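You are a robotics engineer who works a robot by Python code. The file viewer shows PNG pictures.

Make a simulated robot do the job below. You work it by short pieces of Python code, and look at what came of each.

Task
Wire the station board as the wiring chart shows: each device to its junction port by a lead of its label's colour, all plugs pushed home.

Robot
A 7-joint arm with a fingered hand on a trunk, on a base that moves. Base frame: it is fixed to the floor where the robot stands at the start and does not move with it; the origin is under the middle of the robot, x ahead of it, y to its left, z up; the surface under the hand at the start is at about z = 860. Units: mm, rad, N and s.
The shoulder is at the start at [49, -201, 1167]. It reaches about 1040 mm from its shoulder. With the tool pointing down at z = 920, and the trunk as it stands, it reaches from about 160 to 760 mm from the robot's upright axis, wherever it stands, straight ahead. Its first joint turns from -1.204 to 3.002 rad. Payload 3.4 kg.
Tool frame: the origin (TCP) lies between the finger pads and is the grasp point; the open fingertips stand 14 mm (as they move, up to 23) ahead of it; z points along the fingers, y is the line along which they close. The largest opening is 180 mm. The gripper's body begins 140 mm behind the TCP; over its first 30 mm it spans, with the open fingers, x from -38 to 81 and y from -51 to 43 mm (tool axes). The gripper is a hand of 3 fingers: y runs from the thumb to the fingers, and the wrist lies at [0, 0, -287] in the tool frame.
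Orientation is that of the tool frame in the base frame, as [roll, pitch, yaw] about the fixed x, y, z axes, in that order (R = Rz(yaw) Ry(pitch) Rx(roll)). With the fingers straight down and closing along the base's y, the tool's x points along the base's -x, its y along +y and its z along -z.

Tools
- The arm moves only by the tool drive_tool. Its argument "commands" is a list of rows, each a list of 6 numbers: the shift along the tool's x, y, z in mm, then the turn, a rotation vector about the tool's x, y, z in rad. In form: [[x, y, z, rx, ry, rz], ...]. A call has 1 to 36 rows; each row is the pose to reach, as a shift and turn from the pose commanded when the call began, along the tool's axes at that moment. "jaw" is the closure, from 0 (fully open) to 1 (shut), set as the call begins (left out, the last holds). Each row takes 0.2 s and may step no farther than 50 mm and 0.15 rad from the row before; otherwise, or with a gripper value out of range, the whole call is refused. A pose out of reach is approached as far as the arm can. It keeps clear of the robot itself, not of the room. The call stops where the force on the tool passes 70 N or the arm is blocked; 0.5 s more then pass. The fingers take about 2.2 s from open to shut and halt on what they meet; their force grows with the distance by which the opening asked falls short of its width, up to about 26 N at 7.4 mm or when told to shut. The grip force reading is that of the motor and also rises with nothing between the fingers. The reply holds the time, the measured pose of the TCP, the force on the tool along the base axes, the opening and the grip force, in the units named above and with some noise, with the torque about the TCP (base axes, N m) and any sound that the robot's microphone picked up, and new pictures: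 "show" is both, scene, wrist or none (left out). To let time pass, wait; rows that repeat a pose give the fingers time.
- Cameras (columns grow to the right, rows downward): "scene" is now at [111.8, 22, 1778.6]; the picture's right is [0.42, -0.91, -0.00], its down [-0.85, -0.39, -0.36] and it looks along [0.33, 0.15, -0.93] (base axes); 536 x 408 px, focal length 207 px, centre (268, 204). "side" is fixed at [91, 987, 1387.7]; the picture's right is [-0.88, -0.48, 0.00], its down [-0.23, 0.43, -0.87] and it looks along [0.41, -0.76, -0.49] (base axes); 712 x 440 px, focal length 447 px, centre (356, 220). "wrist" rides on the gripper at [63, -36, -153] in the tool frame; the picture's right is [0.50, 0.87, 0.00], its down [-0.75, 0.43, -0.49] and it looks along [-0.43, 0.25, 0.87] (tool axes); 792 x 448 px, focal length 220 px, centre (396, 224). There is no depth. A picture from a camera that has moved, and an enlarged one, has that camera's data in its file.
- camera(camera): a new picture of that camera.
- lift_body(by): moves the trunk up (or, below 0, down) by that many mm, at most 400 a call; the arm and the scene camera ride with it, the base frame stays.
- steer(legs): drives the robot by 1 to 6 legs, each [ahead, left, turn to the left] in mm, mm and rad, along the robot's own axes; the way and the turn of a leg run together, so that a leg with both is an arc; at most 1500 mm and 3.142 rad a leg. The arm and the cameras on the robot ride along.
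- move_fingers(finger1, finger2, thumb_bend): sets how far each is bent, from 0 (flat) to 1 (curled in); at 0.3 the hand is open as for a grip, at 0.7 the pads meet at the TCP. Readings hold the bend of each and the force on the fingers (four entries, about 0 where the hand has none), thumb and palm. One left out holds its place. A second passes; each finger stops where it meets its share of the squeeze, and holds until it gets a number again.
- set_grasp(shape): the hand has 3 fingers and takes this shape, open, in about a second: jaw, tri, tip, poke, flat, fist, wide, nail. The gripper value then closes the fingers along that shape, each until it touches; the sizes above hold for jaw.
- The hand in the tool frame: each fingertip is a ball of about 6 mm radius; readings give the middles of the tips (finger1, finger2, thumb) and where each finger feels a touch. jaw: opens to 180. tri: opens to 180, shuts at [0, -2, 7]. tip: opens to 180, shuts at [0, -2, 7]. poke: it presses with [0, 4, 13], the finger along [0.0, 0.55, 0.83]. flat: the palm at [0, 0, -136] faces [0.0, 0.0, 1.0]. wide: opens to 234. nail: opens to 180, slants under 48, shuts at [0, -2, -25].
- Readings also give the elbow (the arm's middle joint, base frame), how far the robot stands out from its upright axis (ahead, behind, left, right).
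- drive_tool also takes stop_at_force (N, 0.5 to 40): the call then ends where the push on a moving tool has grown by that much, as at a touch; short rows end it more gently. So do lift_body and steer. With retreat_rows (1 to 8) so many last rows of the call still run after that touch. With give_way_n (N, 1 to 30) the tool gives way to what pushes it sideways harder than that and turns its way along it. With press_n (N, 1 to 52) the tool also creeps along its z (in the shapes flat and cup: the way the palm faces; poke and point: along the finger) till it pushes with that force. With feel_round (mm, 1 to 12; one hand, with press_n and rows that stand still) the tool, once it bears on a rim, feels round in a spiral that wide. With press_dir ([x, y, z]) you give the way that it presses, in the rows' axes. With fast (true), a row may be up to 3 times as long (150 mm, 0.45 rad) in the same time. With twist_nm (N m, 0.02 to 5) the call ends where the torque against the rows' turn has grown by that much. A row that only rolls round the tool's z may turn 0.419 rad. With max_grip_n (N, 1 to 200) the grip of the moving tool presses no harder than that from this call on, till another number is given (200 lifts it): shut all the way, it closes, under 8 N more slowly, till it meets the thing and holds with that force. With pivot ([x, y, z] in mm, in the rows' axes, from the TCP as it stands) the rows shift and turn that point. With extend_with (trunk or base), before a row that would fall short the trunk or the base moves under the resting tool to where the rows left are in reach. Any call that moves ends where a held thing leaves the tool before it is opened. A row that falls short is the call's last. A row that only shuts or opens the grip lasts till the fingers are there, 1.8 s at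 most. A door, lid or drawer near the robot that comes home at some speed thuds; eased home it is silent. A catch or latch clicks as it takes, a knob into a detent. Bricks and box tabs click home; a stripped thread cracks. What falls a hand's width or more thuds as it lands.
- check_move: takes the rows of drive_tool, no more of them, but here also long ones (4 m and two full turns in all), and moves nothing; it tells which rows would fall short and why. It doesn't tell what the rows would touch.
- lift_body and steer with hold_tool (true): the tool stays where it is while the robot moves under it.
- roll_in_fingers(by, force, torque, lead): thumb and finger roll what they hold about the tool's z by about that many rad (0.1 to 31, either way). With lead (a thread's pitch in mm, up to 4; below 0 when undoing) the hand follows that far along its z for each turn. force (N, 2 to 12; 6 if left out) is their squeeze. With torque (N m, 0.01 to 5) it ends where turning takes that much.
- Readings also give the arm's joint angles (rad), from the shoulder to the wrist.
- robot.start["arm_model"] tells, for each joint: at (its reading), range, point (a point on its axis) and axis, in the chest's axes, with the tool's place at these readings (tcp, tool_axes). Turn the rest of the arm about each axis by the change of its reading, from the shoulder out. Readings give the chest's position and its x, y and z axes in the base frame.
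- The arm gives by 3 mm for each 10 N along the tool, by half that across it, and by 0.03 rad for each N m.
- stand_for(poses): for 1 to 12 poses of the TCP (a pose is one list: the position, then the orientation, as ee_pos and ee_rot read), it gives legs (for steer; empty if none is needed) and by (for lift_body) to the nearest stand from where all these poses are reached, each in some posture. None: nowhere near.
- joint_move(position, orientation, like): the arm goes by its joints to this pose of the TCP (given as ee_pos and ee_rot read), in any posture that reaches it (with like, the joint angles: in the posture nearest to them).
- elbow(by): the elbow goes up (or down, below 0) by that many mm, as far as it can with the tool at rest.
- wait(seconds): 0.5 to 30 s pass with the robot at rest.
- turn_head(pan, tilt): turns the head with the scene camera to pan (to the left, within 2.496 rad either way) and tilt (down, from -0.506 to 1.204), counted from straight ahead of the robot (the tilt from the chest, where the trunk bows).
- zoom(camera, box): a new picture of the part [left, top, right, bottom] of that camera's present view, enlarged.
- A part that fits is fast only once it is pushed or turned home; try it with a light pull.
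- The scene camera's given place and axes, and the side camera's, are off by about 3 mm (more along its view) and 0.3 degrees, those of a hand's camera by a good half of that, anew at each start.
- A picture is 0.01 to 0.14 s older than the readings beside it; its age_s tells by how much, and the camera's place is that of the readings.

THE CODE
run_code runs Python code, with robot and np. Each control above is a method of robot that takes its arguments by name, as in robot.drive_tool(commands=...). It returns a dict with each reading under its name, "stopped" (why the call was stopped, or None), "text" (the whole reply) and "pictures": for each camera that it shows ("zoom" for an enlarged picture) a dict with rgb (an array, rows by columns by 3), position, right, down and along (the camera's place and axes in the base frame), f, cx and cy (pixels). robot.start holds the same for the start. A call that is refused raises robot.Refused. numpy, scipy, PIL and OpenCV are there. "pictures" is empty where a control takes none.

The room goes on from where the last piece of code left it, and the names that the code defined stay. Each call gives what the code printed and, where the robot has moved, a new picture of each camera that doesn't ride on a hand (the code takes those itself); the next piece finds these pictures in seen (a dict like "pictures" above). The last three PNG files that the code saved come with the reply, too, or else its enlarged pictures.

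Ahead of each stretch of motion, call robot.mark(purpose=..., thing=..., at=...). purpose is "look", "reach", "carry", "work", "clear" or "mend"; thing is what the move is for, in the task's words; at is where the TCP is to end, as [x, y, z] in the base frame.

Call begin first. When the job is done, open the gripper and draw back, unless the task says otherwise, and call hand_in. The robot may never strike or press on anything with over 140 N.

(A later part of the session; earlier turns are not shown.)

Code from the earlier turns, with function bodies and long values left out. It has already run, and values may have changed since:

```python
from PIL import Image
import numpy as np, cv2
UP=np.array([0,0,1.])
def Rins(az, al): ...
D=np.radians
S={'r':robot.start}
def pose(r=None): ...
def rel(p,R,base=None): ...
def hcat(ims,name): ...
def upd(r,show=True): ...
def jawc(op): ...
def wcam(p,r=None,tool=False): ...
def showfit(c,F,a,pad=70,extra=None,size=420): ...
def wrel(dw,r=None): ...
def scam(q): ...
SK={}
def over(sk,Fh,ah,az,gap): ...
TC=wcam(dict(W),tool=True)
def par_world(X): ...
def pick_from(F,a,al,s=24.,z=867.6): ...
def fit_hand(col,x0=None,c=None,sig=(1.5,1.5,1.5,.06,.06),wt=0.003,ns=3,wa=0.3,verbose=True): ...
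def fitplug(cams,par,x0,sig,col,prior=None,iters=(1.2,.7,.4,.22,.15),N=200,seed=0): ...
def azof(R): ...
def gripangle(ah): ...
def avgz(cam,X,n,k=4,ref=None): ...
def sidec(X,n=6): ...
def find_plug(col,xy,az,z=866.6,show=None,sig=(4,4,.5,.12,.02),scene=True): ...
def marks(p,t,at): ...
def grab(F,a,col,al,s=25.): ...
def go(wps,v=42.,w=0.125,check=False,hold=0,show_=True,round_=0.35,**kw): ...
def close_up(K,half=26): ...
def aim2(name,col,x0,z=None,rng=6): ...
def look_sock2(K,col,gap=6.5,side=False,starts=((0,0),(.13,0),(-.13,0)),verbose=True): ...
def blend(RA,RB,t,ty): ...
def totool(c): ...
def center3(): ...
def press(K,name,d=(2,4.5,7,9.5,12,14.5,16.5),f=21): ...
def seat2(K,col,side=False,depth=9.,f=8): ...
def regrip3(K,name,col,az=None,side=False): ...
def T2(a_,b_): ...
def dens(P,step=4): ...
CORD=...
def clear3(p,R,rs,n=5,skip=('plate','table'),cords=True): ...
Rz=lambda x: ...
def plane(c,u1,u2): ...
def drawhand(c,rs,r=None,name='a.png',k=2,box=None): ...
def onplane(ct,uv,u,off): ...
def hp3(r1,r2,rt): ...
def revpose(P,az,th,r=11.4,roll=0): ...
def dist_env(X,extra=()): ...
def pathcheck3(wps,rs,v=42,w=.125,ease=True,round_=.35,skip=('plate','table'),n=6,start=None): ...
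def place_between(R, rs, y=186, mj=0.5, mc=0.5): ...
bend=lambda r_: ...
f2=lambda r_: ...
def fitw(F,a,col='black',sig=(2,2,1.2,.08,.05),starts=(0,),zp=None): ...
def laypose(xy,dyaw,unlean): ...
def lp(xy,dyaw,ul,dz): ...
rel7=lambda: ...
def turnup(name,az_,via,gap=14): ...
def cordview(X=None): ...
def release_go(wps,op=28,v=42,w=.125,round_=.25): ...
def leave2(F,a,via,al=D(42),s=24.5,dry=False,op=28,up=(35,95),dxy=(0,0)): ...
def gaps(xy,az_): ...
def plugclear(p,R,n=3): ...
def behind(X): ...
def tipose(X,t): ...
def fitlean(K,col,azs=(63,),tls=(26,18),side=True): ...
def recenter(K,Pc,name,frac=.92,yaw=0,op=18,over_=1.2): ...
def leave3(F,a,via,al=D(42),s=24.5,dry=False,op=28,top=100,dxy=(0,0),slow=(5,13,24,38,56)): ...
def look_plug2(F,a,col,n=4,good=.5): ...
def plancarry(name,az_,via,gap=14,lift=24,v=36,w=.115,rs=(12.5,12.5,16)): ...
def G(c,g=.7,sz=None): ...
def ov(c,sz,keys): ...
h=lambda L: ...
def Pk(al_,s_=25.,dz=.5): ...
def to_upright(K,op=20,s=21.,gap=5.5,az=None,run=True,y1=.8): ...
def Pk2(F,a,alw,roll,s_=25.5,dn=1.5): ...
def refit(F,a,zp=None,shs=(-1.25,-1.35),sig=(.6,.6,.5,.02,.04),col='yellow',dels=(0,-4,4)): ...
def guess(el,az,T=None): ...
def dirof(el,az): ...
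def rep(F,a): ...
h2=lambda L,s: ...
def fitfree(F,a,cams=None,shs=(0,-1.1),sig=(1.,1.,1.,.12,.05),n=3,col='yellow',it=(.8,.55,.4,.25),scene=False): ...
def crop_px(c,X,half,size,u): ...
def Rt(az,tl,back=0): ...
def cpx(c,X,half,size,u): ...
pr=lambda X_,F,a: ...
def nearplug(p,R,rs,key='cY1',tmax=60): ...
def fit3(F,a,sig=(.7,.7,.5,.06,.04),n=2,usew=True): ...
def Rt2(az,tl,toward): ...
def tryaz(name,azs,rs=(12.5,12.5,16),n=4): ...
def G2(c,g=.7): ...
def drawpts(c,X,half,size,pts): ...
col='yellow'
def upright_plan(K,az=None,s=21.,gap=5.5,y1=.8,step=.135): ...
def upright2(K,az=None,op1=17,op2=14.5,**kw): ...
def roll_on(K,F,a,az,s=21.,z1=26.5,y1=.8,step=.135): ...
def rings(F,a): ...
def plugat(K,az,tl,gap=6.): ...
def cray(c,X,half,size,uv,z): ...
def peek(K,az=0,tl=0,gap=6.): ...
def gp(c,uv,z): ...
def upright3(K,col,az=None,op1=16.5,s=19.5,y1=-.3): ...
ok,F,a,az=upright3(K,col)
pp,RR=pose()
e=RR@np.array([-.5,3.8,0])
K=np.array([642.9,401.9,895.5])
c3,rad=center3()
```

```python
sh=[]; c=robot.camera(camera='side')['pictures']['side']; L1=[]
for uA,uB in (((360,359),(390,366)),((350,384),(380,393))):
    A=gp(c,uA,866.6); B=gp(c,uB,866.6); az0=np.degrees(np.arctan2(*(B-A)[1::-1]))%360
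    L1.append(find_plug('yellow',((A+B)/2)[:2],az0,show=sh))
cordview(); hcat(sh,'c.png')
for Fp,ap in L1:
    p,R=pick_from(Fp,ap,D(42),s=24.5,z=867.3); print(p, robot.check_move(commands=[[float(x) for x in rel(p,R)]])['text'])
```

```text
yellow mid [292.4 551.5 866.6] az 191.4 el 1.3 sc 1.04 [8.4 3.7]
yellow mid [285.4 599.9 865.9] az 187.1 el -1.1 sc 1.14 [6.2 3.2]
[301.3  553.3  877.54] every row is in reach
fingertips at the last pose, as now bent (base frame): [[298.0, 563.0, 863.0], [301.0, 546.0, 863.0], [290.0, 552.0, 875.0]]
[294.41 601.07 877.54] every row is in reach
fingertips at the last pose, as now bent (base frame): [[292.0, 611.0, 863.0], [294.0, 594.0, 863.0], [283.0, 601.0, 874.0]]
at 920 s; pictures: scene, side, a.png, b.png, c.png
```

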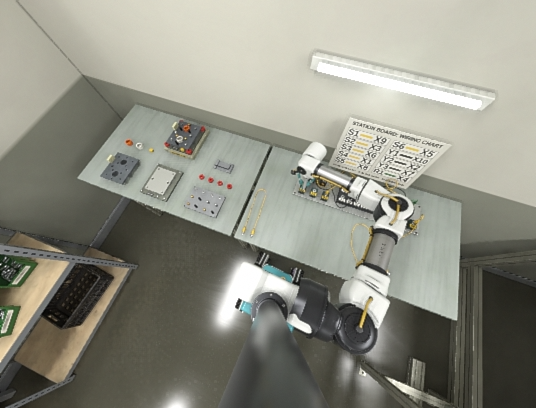

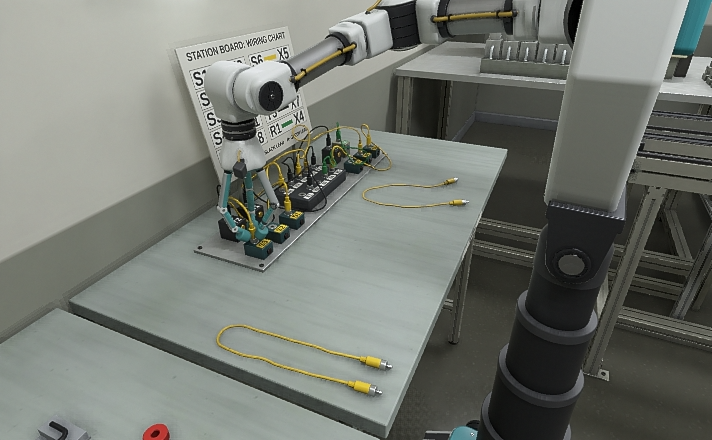

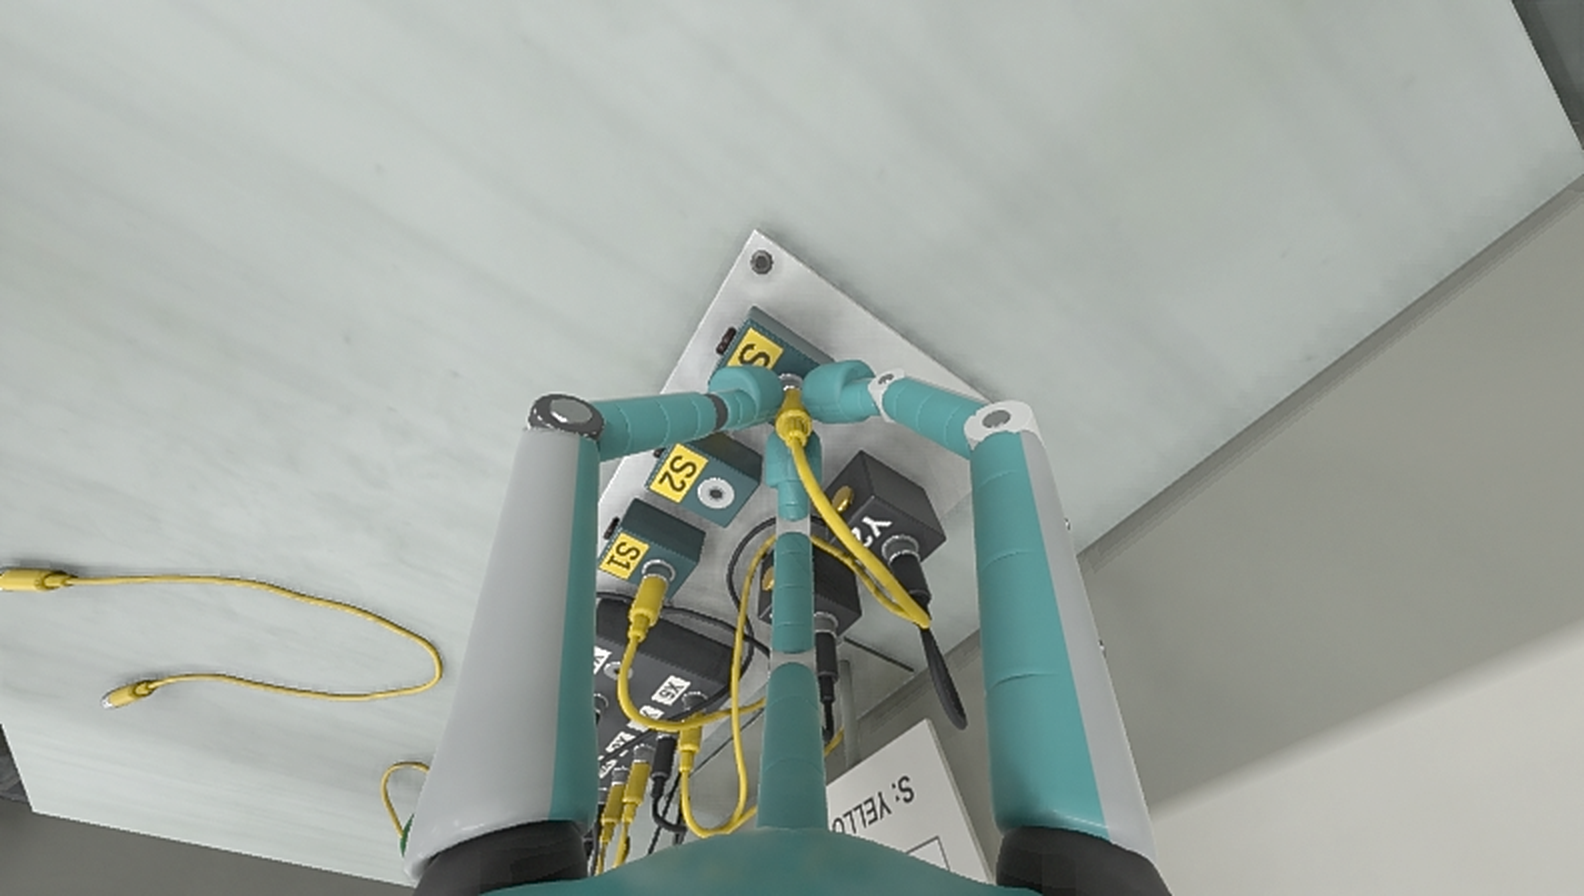

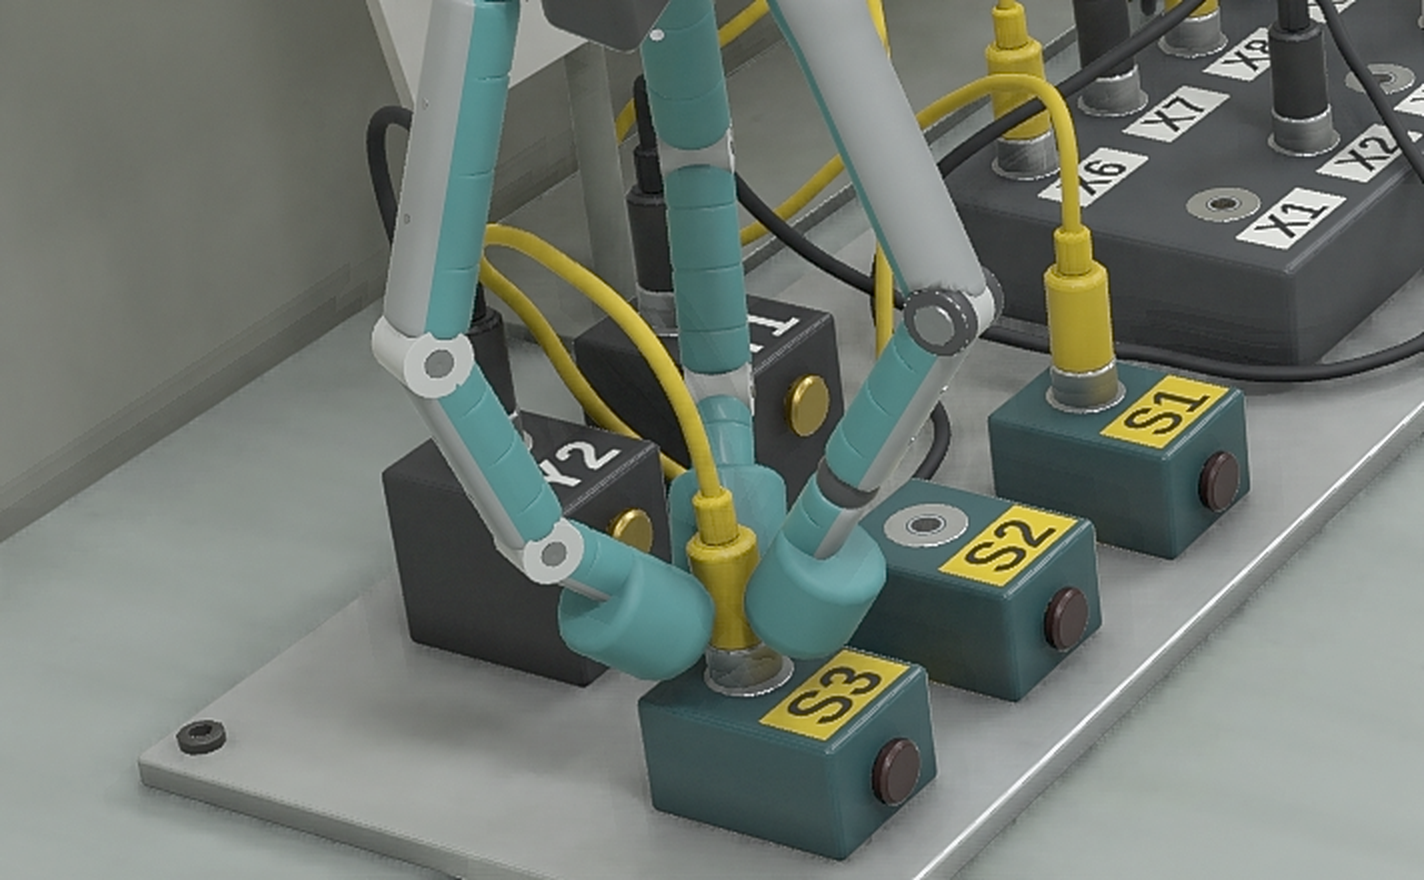

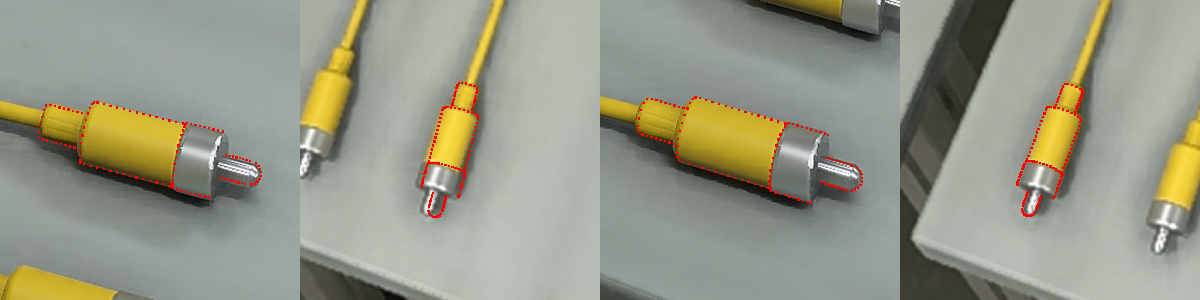

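```python
Fp,ap=L1[0]; via=[(565,445,1020,.3,.3),(420,520,965,.72,.75)]
pl=leave3(Fp,ap,via,dry=True,op=36,top=85)
if S['reach'].startswith('every'):
    p,R=pick_from(Fp,ap,D(42),s=24.5,z=867.3); marks('reach',"a plug of the next yellow lead",p)
    r=leave3(Fp,ap,via,op=36,top=85)
    Fp,ap,sc=look_plug2(Fp,ap,col)
```

```text
14 rows; [(9.7, 'plugS3', 'th_0', 0.0), (23.6, 'S3', 'th_0', 0.0), (33.2, 'S2', 'f2_0', 0.0), (37.4, 'Y2', 'f2_1', 0.0), (46.7, 'plugY2', 'f2_6', 0.0), (56.0, 'Y1', 'f2_5', 0.0)] every row is in reach
t 924.7 stop: None | p [307.8, 562.0, 901.1] F [-0.4, -0.2, 0.9] M [0.0, 0.01, -0.02] open 37.2 grip 0.1 
   ff [0.0, 0.0, 0.0, 0.1, 0.0, 0.1] tips [[20.2, 12.0, 7.2], [-21.3, 11.4, 7.7], [0.4, -23.2, 6.9]] q [1.208, -0.236, -1.695, 1.264, 2.054, -1.644, 1.323]
   >> ["joints allow a turn about the tool's z of: [1.92, -4.363]", 'stops so far: 1']
plug mid [292.61 551.04 868.79] az/el [190.62   9.15] sc 0.45 5
at 925 s; pictures: scene, side, b.png
```

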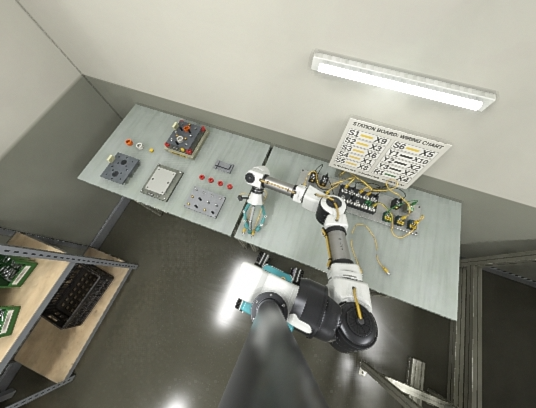

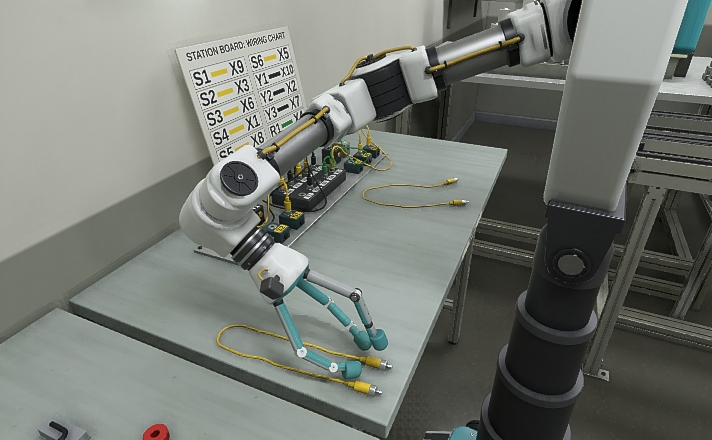

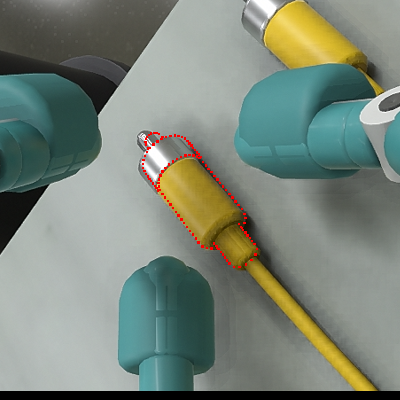

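```python
def look_plug3(F,a,col,n=5):
    pp,RR=pose(); c=wcam(avgz('wrist',RR.T@(F+16*a-pp),n,k=2,ref=TC)); az=np.arctan2(-a[1],-a[0]); out=[]; nr_=np.array([a[1],-a[0],0])
    pr=lambda X,F,a: .01*(X[:,2]-866.6)**2+8*(X[:,4]-.01)**2
    for k,(ds,dl) in enumerate(((0,0),(-2,2),(-2,-2),(2,0),(-4,0))):
        M=F+(16+ds)*a+dl*nr_; out.append(fitplug([c],par_world,[M[0],M[1],866.6,az,0.01],(1.5,1.5,.5,.05,.02),col,prior=pr,seed=k,iters=(.8,.5,.3,.2,.14,.12)))
    out.sort(key=lambda o:-o[3]); print([(o[0][:3].round(1).tolist(),(np.degrees(o[0][3:])%360).round(1).tolist(),round(o[3],3)) for o in out[:3]])
    x,F,a,sc=out[0]; showfit(c,F,a,size=600,pad=120).save('b.png'); return F,a,sc
Fp,ap,sc=look_plug3(Fp,ap,col)
```

```text
[([291.5, 549.2, 866.8], [188.6, 0.9], 0.536), ([291.5, 549.1, 866.6], [188.4, 0.4], 0.535), ([291.3, 549.0, 866.2], [188.3, 0.4], 0.525)]
at 925 s; pictures: b.png
```

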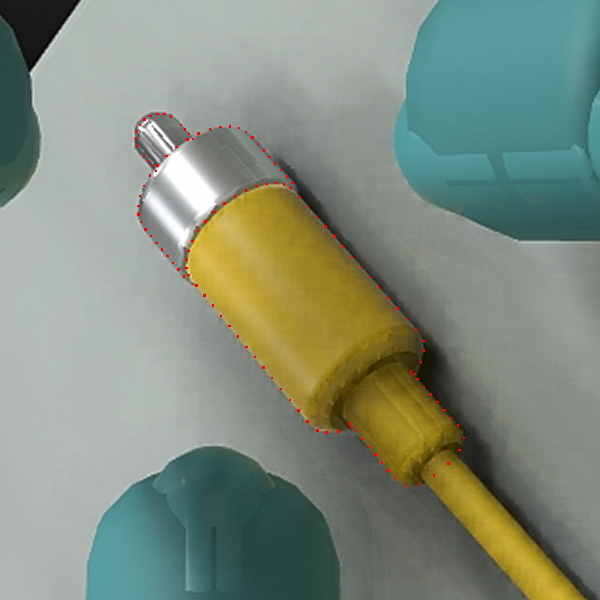

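```python
xh,Fh,ah,ga=grab(Fp,ap,col,D(42),s=24.5)
X=np.array([690,100,930.]); cs=sidec(X,5); cc=scam(avgz('scene',X,6,k=3))
keys=[k for k in CORD]
print({k:np.array(v).round().astype(int).tolist() for k,v in CORD.items()})
ov(cs,2,keys).save('b.png'); ov(cc,2.5,keys).save('c.png') if False else ov(cc,2,keys).save('c.png')
```

```text
t 927.4 stop: stopped in row 11: the force on the tool changed by as much as was asked; the commanded pose now lies on the row's line, as far along as the tool got | p [301.8, 551.5, 877.6] F [1.3, -0.2, 0.4] M [-0.01, 0.01, 0.0] open 17.9 grip 0.1 
   ff [0.0, 0.9, 0.0, 0.1, 0.1, 0.0] tips [[12.2, 8.0, 6.9], [-13.8, 8.4, 7.4], [0.4, -16.4, 8.2]] q [1.19, -0.183, -1.731, 1.323, 2.044, -1.567, 1.34]
   >> ['touch: [-, [-12.3, 11.4, 15.5], -]', "joints allow a turn about the tool's z of: [1.92, -4.363]", 'stops so far: 1', "stopped in row 11: the force on the tool changed by as much as was asked; the commanded pose now lies on the row's line, as far along as the tool got"]
tips [[300.2, 563.6, 867.1], [303.9, 537.9, 866.4]]
t 928.4 stop: None | p [301.6, 551.5, 877.8] F [0.0, -0.1, 1.4] M [0.0, 0.02, -0.02] open 7.7 grip 6.2 
   ff [5.7, 6.7, 0.0, 0.0, 0.0, 0.1] tips [[10.4, 4.7, 8.6], [-12.0, 5.2, 8.6], [0.4, -16.4, 8.2]] q [1.19, -0.183, -1.731, 1.323, 2.044, -1.567, 1.34]
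   >> ['mean force: [-0.05, -0.19, 0.59]', 'touch: [[6.2, 5.1, 8.6], [-8.4, 7.4, 10.1], -]', 'stops so far: 1']
[[296.8, 561.3, 868.6], [300.5, 539.2, 868.2]]
hand fit [-1.36  5.1  10.89] yaw/al [-1.89 38.6 ] s_pinch 25.7 high 1.5 sc 0.410 tip [ -2.46 -15.79  37.06] others [([-1.7, 35.7], 0.34)]
grip angle (20.8, 22.4)
{'cX2': [[679, 145, 941], [678, 147, 954], [678, 152, 958], [683, 160, 954], [685, 174, 951], [691, 187, 944], [706, 201, 932], [728, 216, 916], [740, 229, 898], [736, 243, 882], [720, 253, 871]], 'cY1': [[734, 311, 954], [733, 311, 968], [728, 308, 973], [716, 298, 958], [700, 283, 938], [685, 266, 918], [668, 245, 902], [640, 222, 890], [612, 195, 882]], 'cX8': [[736, 108, 941], [735, 108, 956], [737, 105, 965], [742, 98, 972], [752, 83, 976], [762, 60, 982], [771, 36, 989], [779, 6, 999], [790, -26, 1011], [805, -50, 1015]], 'cX10': [[743, 28, 941], [745, 29, 957], [746, 34, 962], [744, 48, 959], [734, 70, 953], [722, 89, 943], [705, 105, 929], [683, 123, 920], [666, 134, 913], [648, 140, 901], [620, 155, 885], [608, 175, 880]], 'cX7': [[734, 148, 941], [736, 150, 948], [745, 158, 951], [757, 156, 949], [770, 135, 940], [790, 100, 928], [817, 50, 915]], 'cX5': [[687, 23, 941], [684, 19, 956], [681, 10, 964], [684, -14, 949], [683, -40, 934], [684, -63, 919], [682, -83, 902], [668, -97, 886], [643, -109, 871]], 'cX4': [[684, 63, 941], [677, 64, 954], [676, 50, 945], [667, 50, 930], [665, 37, 922], [675, 31, 935], [682, 26, 955], [680, 12, 967], [684, -12, 955], [675, -33, 951], [666, -55, 942], [649, -70, 935], [630, -77, 920], [630, -65, 910], [650, -50, 905], [674, -52, 912], [694, -58, 928], [713, -73, 947], [736, -96, 965]], 'cX9': [[740, 69, 941], [742, 72, 962], [755, 85, 968], [790, 130, 945], [830, 170, 910], [850, 200, 880]], 'cS1': [[653, 272,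 937], [654, 271, 951], [657, 267, 961], [663, 262, 965], [676, 251, 964], [698, 238, 958], [734, 228, 936], [760, 225, 915], [802, 231, 873]]}
at 928 s; pictures: scene, side, a.png, b.png, c.png
```

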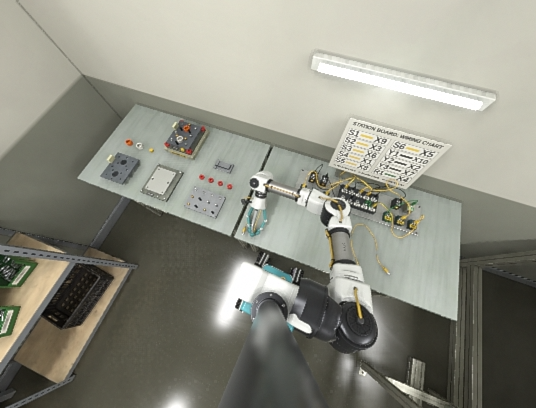

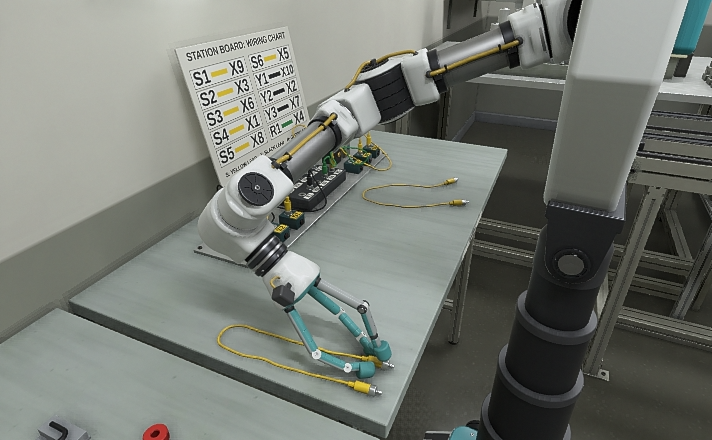

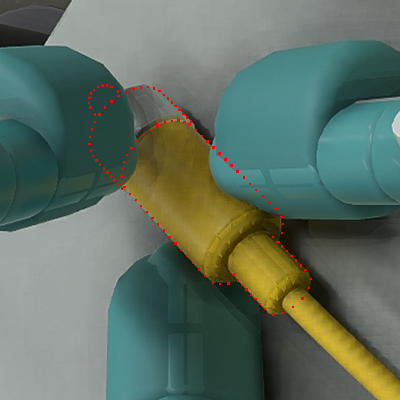

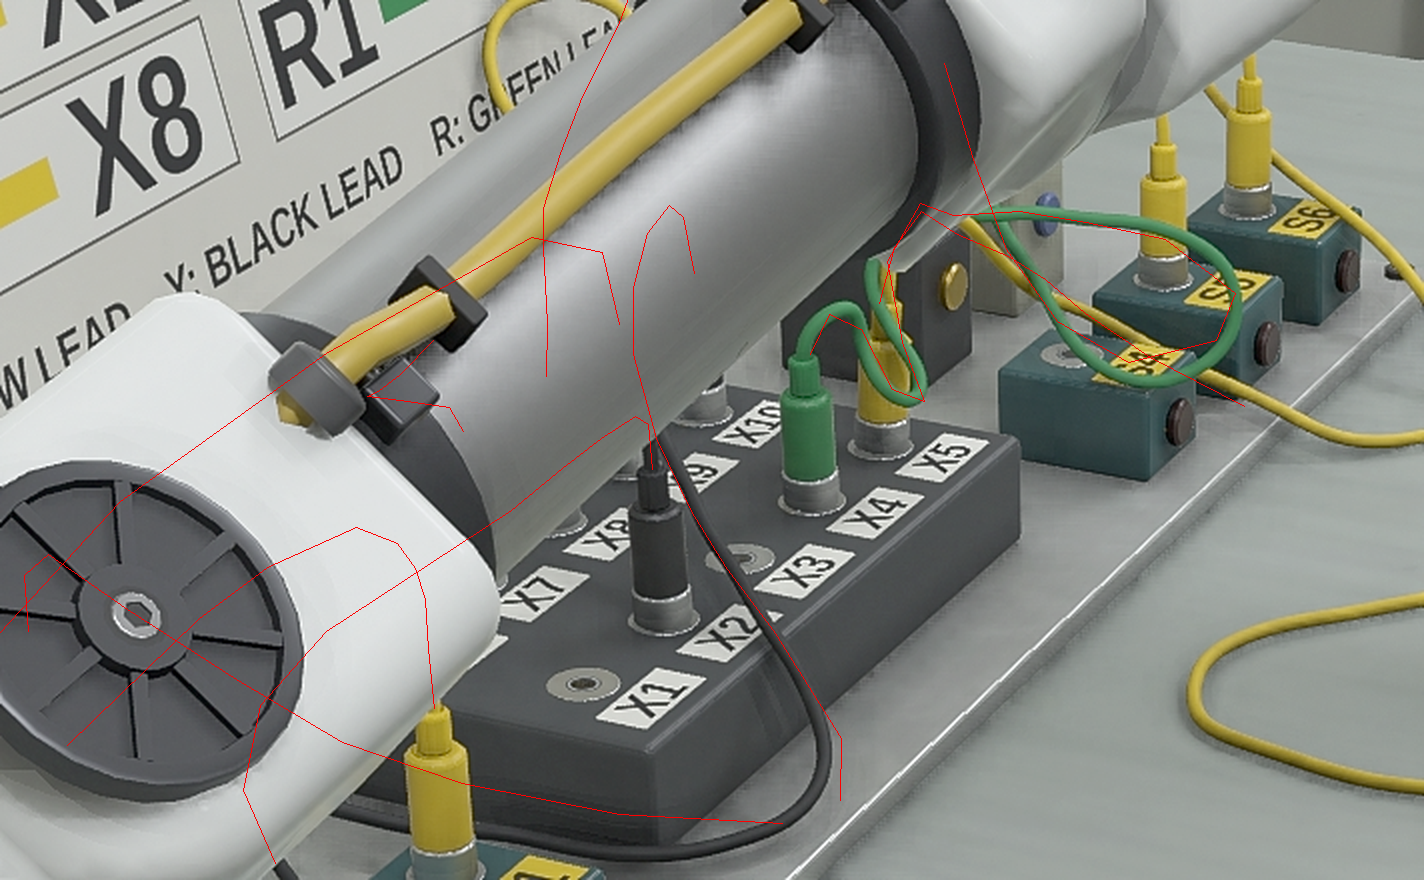

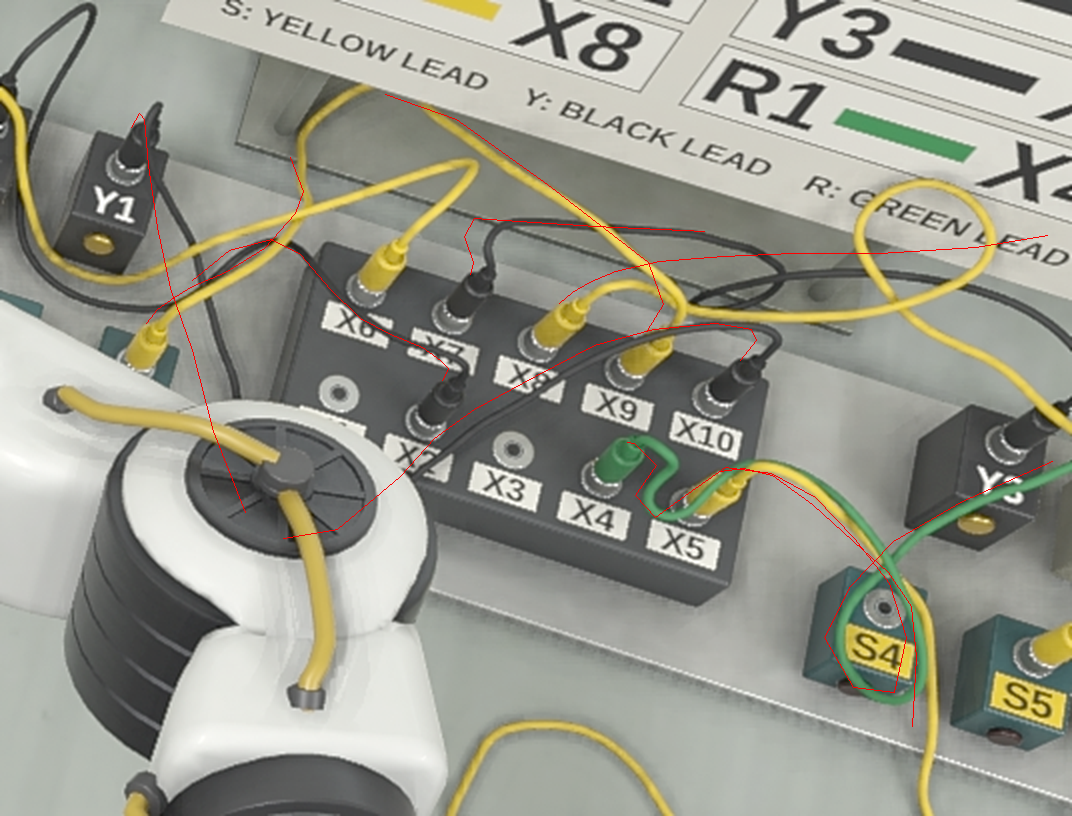

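```python
CORD['cX6']=[[732,187,941],[733,186,957],[745,178,975],[760,180,978],[755,205,968],[725,245,945],[700,290,915],[685,330,895]]
CORD['cX8']=[[736,108,941],[735,108,954],[738,95,957],[745,72,948],[752,50,948],[765,10,965],[790,-26,1005]]
Fh_,ah_=Fh,ah
tryaz('X3',[130,140,150,165,180,195,205,215,225,235,245],n=5)
```

```text
130 every seat [(2.2, 'cX10@128', 'f1_0'), (10.9, 'plugX2', 'th_2'), (19.7, 'cX2@12', 'f1_4'), (23.7, 'plugX4', 'f2_1'), (25.7, 'cX4@12', 'f2_3')] 
      up [(-3.0, 'cX10@116', 'f1_1'), (1.5, 'cX4@16', 'f2_5'), (5.0, 'cX8@12', 'f1_5')]
140 every seat [(2.7, 'cX10@132', 'f1_0'), (14.6, 'cX2@12', 'f1_4'), (14.8, 'plugX2', 'f1_2'), (21.2, 'plugX4', 'f2_1'), (21.4, 'cX4@12', 'f2_3')] 
      up [(-5.2, 'cX4@16', 'f2_5'), (-3.7, 'cX10@124', 'f1_0'), (1.9, 'plugX4', 'f2_3')]
150 every seat [(3.5, 'cX10@132', 'f1_0'), (9.9, 'cX2@12', 'f1_4'), (12.1, 'plugX2', 'f1_3'), (16.3, 'cX4@16', 'f2_4'), (18.3, 'plugX4', 'f2_2')] 
      up [(-5.2, 'cX4@8', 'f2_4'), (-4.4, 'cX10@128', 'f1_0'), (-0.7, 'plugX4', 'f2_3')]
165 every seat [(4.8, 'cX10@136', 'f1_0'), (4.8, 'cX2@16', 'f1_5'), (8.7, 'cX4@16', 'f2_4'), (9.6, 'plugX2', 'f1_3'), (13.8, 'plugX4', 'f2_2')] 
      up [(-4.2, 'cX10@132', 'f1_0'), (0.3, 'plugX4', 'f2_3'), (1.4, 'cX4@4', 'f2_4')]
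180 every seat [(2.4, 'cX4@16', 'f2_5'), (6.4, 'cX2@16', 'f1_5'), (6.6, 'cX10@140', 'f1_0'), (9.8, 'plugX4', 'f2_3'), (10.2, 'plugX2', 'f1_3')] 
      up [(-3.1, 'cX10@136', 'f1_0'), (6.0, 'plugX4', 'f2_3'), (9.4, 'cX4@0', 'f2_3')]
195 every seat [(1.7, 'cX4@16', 'f2_5'), (7.6, 'plugX4', 'f2_3'), (8.6, 'cX10@140', 'f1_0'), (12.2, 'cX2@12', 'f1_4'), (13.0, 'plugX2', 'f1_2')] 
      up [(-1.6, 'cX10@136', 'f1_0'), (4.4, 'plugX2', 'f1_3'), (4.7, 'cX2@12', 'f1_5')]
205 every seat [(4.6, 'cX4@12', 'f2_4'), (7.8, 'plugX4', 'f2_3'), (10.2, 'cX10@140', 'f1_0'), (15.8, 'plugX2', 'f1_2'), (17.2, 'cX2@12', 'f1_4')] 
      up [(-2.3, 'cX2@12', 'f1_5'), (-0.6, 'cX10@140', 'f1_0'), (1.4, 'plugX2', 'f1_3')]
215 every seat [(9.0, 'cX4@12', 'f2_4'), (9.4, 'plugX4', 'f2_3'), (11.8, 'cX10@140', 'f1_0'), (19.0, 'plugX2', 'f1_2'), (22.1, 'cX2@8', 'f1_3')] 
      up [(-5.7, 'cX2@12', 'f1_5'), (0.8, 'plugX2', 'f1_3'), (1.1, 'cX10@140', 'f1_0')]
225 every seat [(12.1, 'cX10@120', 'f2_0'), (12.1, 'plugX4', 'f2_3'), (13.6, 'cX4@8', 'f2_4'), (21.8, 'plugX2', 'f1_1'), (26.0, 'cX2@0', 'f1_2')] 
      up [(-0.7, 'cX10@104', 'f2_2'), (0.1, 'cX2@12', 'f1_5'), (2.8, 'plugX2', 'f1_3')]
235 every seat [(10.5, 'cX10@120', 'f2_0'), (12.0, 'cX4@48', 'th_5'), (14.0, 'plugX4', 'th_2'), (24.6, 'plugX2', 'f1_1'), (29.0, 'cX2@0', 'f1_1')] 
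      up [(-1.9, 'cX10@108', 'f2_2'), (4.5, 'cX8@20', 'f2_6'), (6.5, 'plugX2', 'f1_3')]
245 every seat [(2.8, 'cX4@48', 'th_5'), (8.3, 'plugX4', 'th_2'), (8.9, 'cX10@120', 'f2_0'), (24.4, 'cX8@28', 'f2_5'), (25.1, 'cX9@20', 'f2_6')] 
      up [(-3.1, 'cX10@116', 'f2_1'), (4.1, 'cX8@16', 'f2_6'), (6.2, 'cX4@16', 'th_5')]
at 928 s; pictures: scene, side
```

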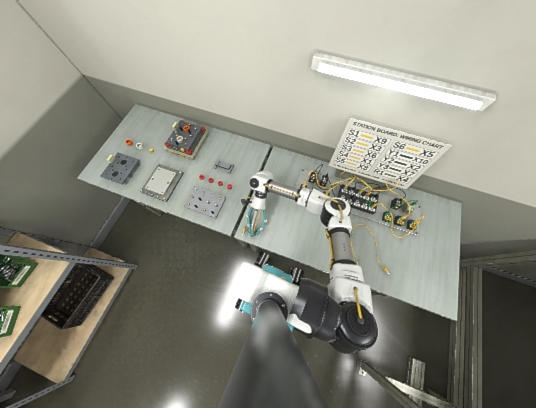

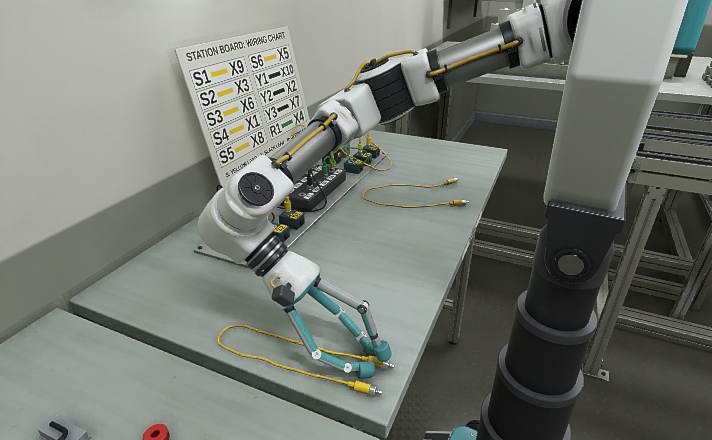

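```python
def rollclear(name,az0,az1,lag=1.,ign=('cX10',),s=19.5):
    K=SK[name]; p0,R0=over(K,Fh,ah,D(az0),-4); R1=Rins(D(az1),0); Pv=K+UP*(6.5+s); pv0=R0.T@(Pv-p0); pv1=np.array([0,-.3,7.]); res=[]
    P=[(p0+UP*z_,R0,(12.5,12.5,16),'in%d'%z_) for z_ in (40,25,12,0)]
    for k in np.linspace(.1,1,10):
        Q=blend(R0,R1,k,k**lag); P.append((Pv-Q@(pv0+(pv1-pv0)*min(1,k*4)),Q,(14.8,)*3,'roll%.1f'%k))
    P+=[(P[-1][0]-UP*9,R1,(10.5,)*3,'press'),(P[-1][0]-UP*7,R1,(17,)*3,'open')]
    for p,R,rs,tag in P:
        for d,k,nm in clear3(p,R,rs,8,skip=('plate','table','J',name)):
            if k.split('@')[0] in ign or ('@' in k and int(k.split('@')[1])>40): continue
            res.append((d,k,nm,tag)); 
    best={}
    for d,k,nm,tag in sorted(res): best.setdefault(k.split('@')[0],(d,k,nm,tag))
    return sorted(best.values())[:4]
for az0,az1,lag in ((186,186,1),(195,186,1),(205,186,1),(215,186,1),(215,186,.6),(225,240,1),(230,235,1),(230,245,1),(140,125,1),(135,118,1),(165,183,1)):
    print(az0,az1,lag,rollclear('X3',az0,az1,lag))
```

```text
186 186 1 [(0.8, 'cX4@12', 'f2_4', 'roll0.1'), (3.3, 'cX2@12', 'f1_5', 'roll0.3'), (5.0, 'plugX4', 'f2_3', 'roll0.2'), (6.0, 'plugX2', 'f1_4', 'open')]
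195 186 1 [(1.7, 'cX4@16', 'f2_5', 'in0'), (2.1, 'cX2@12', 'f1_5', 'roll0.4'), (6.0, 'plugX2', 'f1_4', 'open'), (6.5, 'plugX4', 'f2_3', 'roll0.1')]
205 186 1 [(0.9, 'cX2@12', 'f1_5', 'roll0.5'), (4.6, 'cX4@12', 'f2_4', 'in0'), (5.2, 'plugX2', 'f1_3', 'roll0.6'), (7.3, 'plugX4', 'f2_3', 'open')]
215 186 1 [(0.1, 'cX2@12', 'f1_5', 'roll0.6'), (4.5, 'plugX2', 'f1_3', 'roll0.6'), (7.3, 'plugX4', 'f2_3', 'open'), (9.0, 'cX4@12', 'f2_4', 'in0')]
215 186 0.6 [(0.9, 'cX2@12', 'f1_5', 'roll0.5'), (5.2, 'plugX2', 'f1_3', 'roll0.6'), (7.3, 'plugX4', 'f2_3', 'open'), (9.0, 'cX4@12', 'f2_4', 'in0')]
225 240 1 [(-0.8, 'cX8@16', 'f2_7', 'open'), (4.0, 'plugX8', 'f2_5', 'open'), (6.3, 'plugX2', 'f1_3', 'open'), (7.8, 'cX4@16', 'th_6', 'open')]
230 235 1 [(-0.1, 'cX8@20', 'f2_7', 'open'), (3.2, 'plugX2', 'f1_4', 'open'), (5.3, 'plugX8', 'f2_5', 'open'), (6.7, 'cX2@8', 'f1_6', 'press')]
230 245 1 [(-0.5, 'cX8@16', 'f2_7', 'open'), (3.6, 'plugX8', 'f2_5', 'open'), (4.6, 'cX4@16', 'th_6', 'open'), (7.9, 'plugX4', 'th_3', 'open')]
140 125 1 [(-0.7, 'cX8@16', 'f1_7', 'open'), (3.6, 'plugX8', 'f1_5', 'open'), (4.6, 'cX4@16', 'f2_6', 'press'), (6.4, 'plugX4', 'f2_3', 'open')]
135 118 1 [(-0.5, 'cX8@20', 'f1_7', 'open'), (4.6, 'plugX8', 'f1_5', 'open'), (7.6, 'plugX2', 'th_3', 'open'), (9.3, 'cX4@16', 'f2_6', 'press')]
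165 183 1 [(-1.9, 'cX4@16', 'f2_5', 'roll0.3'), (2.7, 'plugX4', 'f2_3', 'roll0.5'), (4.8, 'cX2@16', 'f1_5', 'in0'), (7.7, 'plugX2', 'f1_3', 'open')]
at 928 s; pictures: none, as the robot has not moved
```

```python
wps=plancarry('X3',226,[(375,460,935,.18,.15),(505,255,990,.55,.55),(625,118,1020,.9,.92),('r',-3,-1,48,1,1)])
print([w[0].round().tolist() for w in wps])
```

```text
seated [(12.0, 'cX10@120', 'f2_0'), (12.4, 'plugX4', 'f2_3'), (14.1, 'cX4@8', 'f2_4'), (14.4, 'J', 'th_0'), (22.0, 'plugX2', 'f1_1')] [(-3.0, 'J', 0), (8.0, 'cX10@134', 3), (25.9, 'plugX4', 1)]
upright [(-5.4, 'cX10@96', 'f2_4'), (-0.8, 'plugX2', 'f1_4'), (0.4, 'cX2@12', 'f1_6'), (4.3, 'cX8@28', 'f2_7')]
20 rows; [(18.6, 'cX4@16', 'th_2', 0.97), (19.0, 'plugX4', 'th_1', 0.99), (21.4, 'cX10@108', 'f2_0', 0.99), (26.2, 'plugX2', 'f1_0', 0.99), (28.1, 'cX2@12', 'f1_1', 0.99)] every row is in reach
plug [(7.6, 'cX10@134', 1), (10.8, 'cX10@130', 1), (30.7, 'cX4@14', 1)]
[[304.0, 548.0, 902.0], [375.0, 460.0, 935.0], [505.0, 255.0, 990.0], [625.0, 118.0, 1020.0], [669.0, 95.0, 1000.0], [672.0, 96.0, 952.0]]
at 928 s; pictures: scene, side
```

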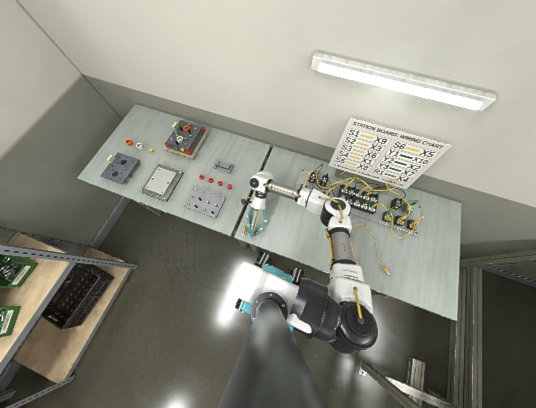

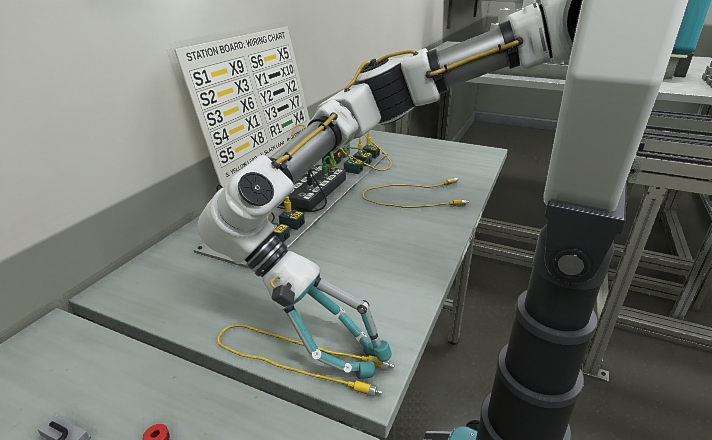

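```python
marks('carry','yellow lead plug to X3',wps[-1][0])
r=go(wps[:1],v=20,w=.1); ga=gripangle(ah); print('grip',ga)
if ga is not None and abs(ga[0])<16:
    r=go(wps[1:],v=36,w=.115); print('grip',gripangle(ah))
    xh,Fh,ah,K=aim2('X3',col,xh)
    cs=sidec(K+UP*30,4); Image.fromarray(G2(cs)['rgb']).resize((1424,880),Image.LANCZOS).save('b.png')
else:
    xh_,Fh_2,ah_2,c=fit_hand(col,x0=xh,ns=2); showfit(c,Fh_2,ah_2,size=600,pad=150).save('a.png')
```

```text
t 929.5 stop: None | p [303.9, 546.1, 901.0] F [-0.5, -0.3, 0.5] M [0.0, 0.01, -0.01] open 7.9 grip 5.9 
   ff [5.8, 5.7, 0.0, 0.0, 0.0, 0.0] tips [[10.4, 4.7, 8.6], [-11.8, 7.7, 10.1], [0.4, -16.4, 8.2]] q [1.241, -0.147, -1.712, 1.429, 2.039, -1.55, 1.41]
   >> ['touch: [[6.1, 5.5, 8.0], [-6.8, 8.5, 9.9], -]', "joints allow a turn about the tool's z of: [1.92, -4.363]", 'stops so far: 1']
grip (4.6, 22.5)
t 934.8 stop: None | p [674.3, 99.6, 954.5] F [-0.9, 0.3, -0.9] M [-0.02, -0.01, -0.04] open 7.4 grip 5.9 
   ff [5.9, 5.9, 0.0, 0.0, 0.0, 0.0] tips [[10.4, 4.7, 8.6], [-11.3, 9.2, 10.0], [0.4, -16.4, 8.2]] q [1.344, 1.211, -1.719, 1.983, 1.37, -0.6, -0.002]
   >> ['touch: [[5.8, 5.1, 7.5], [-6.5, 7.3, 9.7], -]', "joints allow a turn about the tool's z of: [2.967, -2.967]", 'stops so far: 1']
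grip (-12.3, 22.2)
hand fit [([-0.5, 6.2, 9.8], [-7.8, 40.7], [-5.0, -15.4, 35.0], 0.407), ([-0.4, 6.2, 9.8], [-7.9, 40.6], [-5.0, -15.4, 34.9], 0.406)]
ring [683.33 106.59 899.5 ] 0.8 refined [683.44 106.52 899.5 ] radius 9.02 n 57 -> dz 2.8
tip-socket [ 0.54 -2.6  17.9 ] axis [-0.05  0.1   0.99]
at 935 s; pictures: scene, side, a.png, b.png
```

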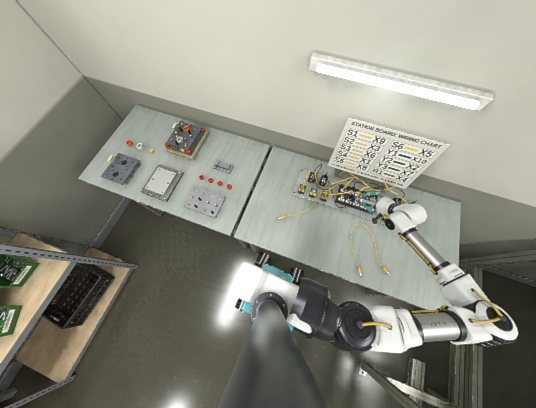

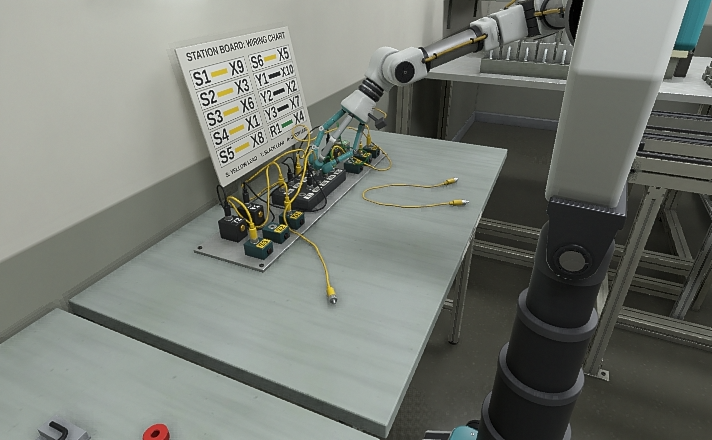

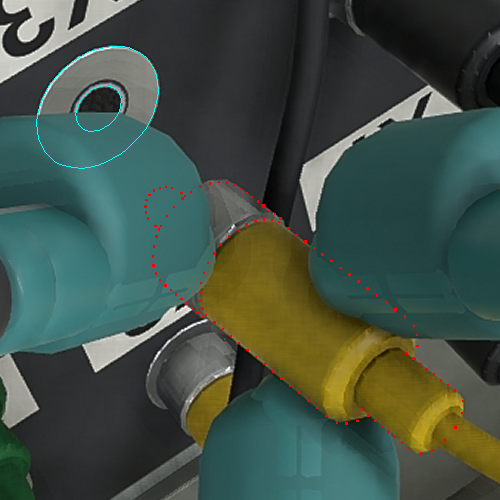

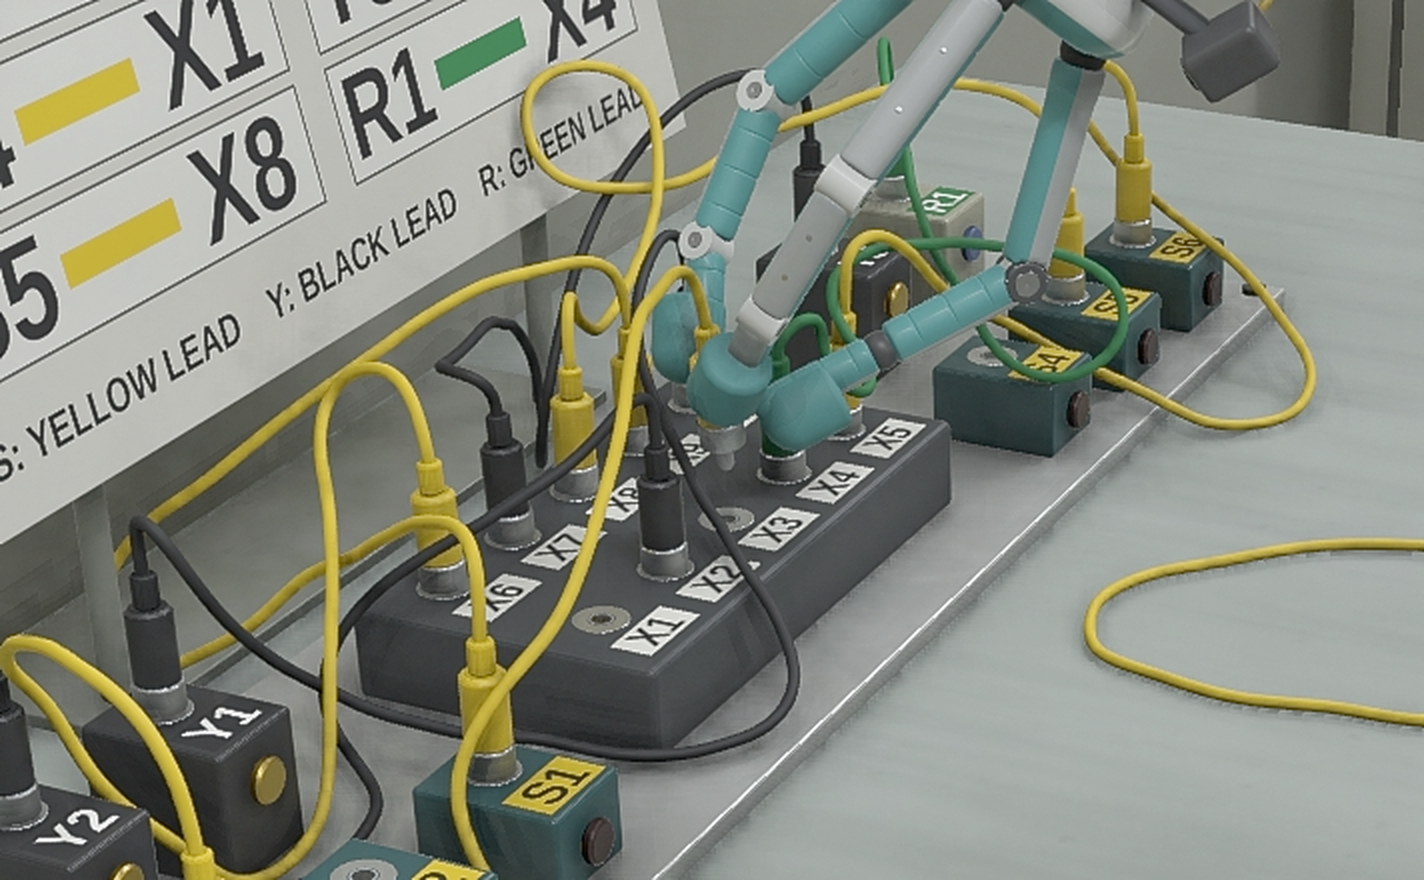

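```python
print(S['r']['elbow'],np.degrees(azof(pose()[1])))
for az1 in (235,240,245): print(az1,rollclear('X3',226,az1))
p,R=over(K,Fh,ah,azof(pose()[1]),-4); print(clear3(p-(K-SK['X3'])*[1,1,0]*.6,R,(12.5,12.5,16),5,skip=('plate','table')))
print(robot.check_move(commands=[[float(x) for x in rel(p,R)],[float(x) for x in rel(K+UP*33,Rins(D(240),0))]])['text'])
```

```text
[251.2, -204.7, 1294.9] -133.75063631789024
235 [(-0.1, 'cX8@20', 'f2_7', 'open'), (3.2, 'plugX2', 'f1_4', 'open'), (5.3, 'plugX8', 'f2_5', 'open'), (6.7, 'cX2@8', 'f1_6', 'press')]
240 [(-0.8, 'cX8@16', 'f2_7', 'open'), (4.0, 'plugX8', 'f2_5', 'open'), (6.3, 'plugX2', 'f1_3', 'open'), (7.8, 'cX4@16', 'th_6', 'open')]
245 [(-0.5, 'cX8@16', 'f2_7', 'open'), (3.6, 'plugX8', 'f2_5', 'open'), (4.6, 'cX4@16', 'th_6', 'open'), (7.9, 'plugX4', 'th_3', 'open')]
[(9.9, 'cX10@120', 'f2_0'), (10.4, 'plugX4', 'f2_3'), (12.3, 'J', 'th_0'), (13.4, 'cX4@4', 'f2_4'), (21.7, 'plugX2', 'f1_1')]
every row is in reach
fingertips at the last pose, as now bent (base frame): [[676.0, 115.0, 924.0], [696.0, 108.0, 922.0], [674.0, 92.0, 924.0]]
at 935 s; pictures: scene, side
```

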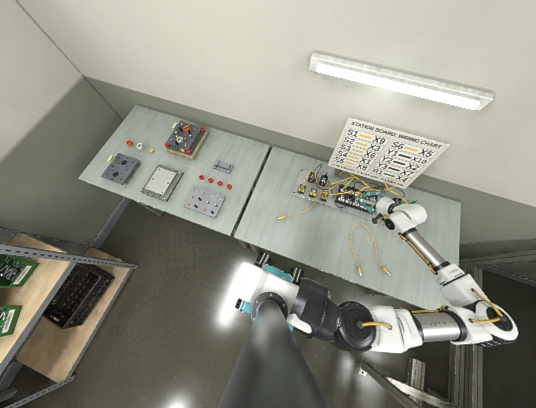

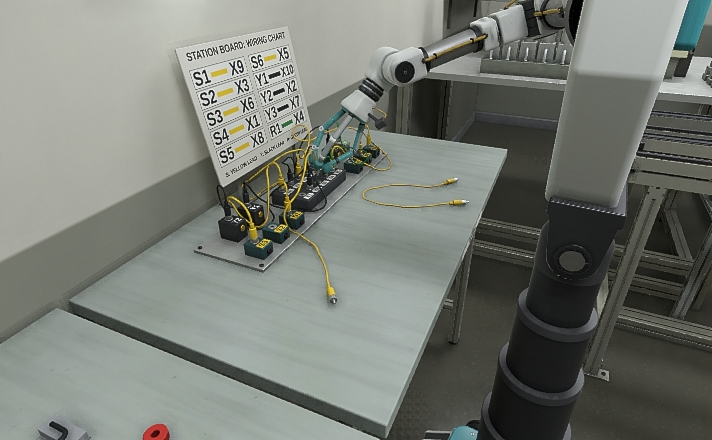

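```python
K=np.array([682.9,106.3,899.5]); marks('carry','yellow lead plug into X3',pose()[0]-UP*23)
ok,F,a=seat2(K,col,side=True); print(ok)
```

```text
t 937.3 stop: None | p [673.0, 95.9, 928.6] F [0.7, 0.1, 2.7] M [0.03, -0.06, -0.03] open 8.4 grip 4.9 
   ff [5.1, 5.0, 0.1, 0.1, 0.0, 0.1] tips [[10.5, 6.1, 7.3], [-10.5, 11.6, 10.4], [0.4, -16.4, 8.2]] q [1.365, 1.19, -1.765, 1.887, 1.648, -0.538, -0.211]
   >> ['touch: [[7.5, 7.3, 9.9], [-6.7, 9.5, 9.6], -]', "joints allow a turn about the tool's z of: [3.84, -2.793]", 'stops so far: 1']
tip-socket (rigid) [-2.12 -2.21 -7.77]
  off [ 0.1 -0.7] gap 4.8 tilt [2.5 3.5] neck-K [ 1.9  1.9 42.7] sc 0.712
grip (4.1, 21.9)
True
at 937 s; pictures: scene, side, a.png
```

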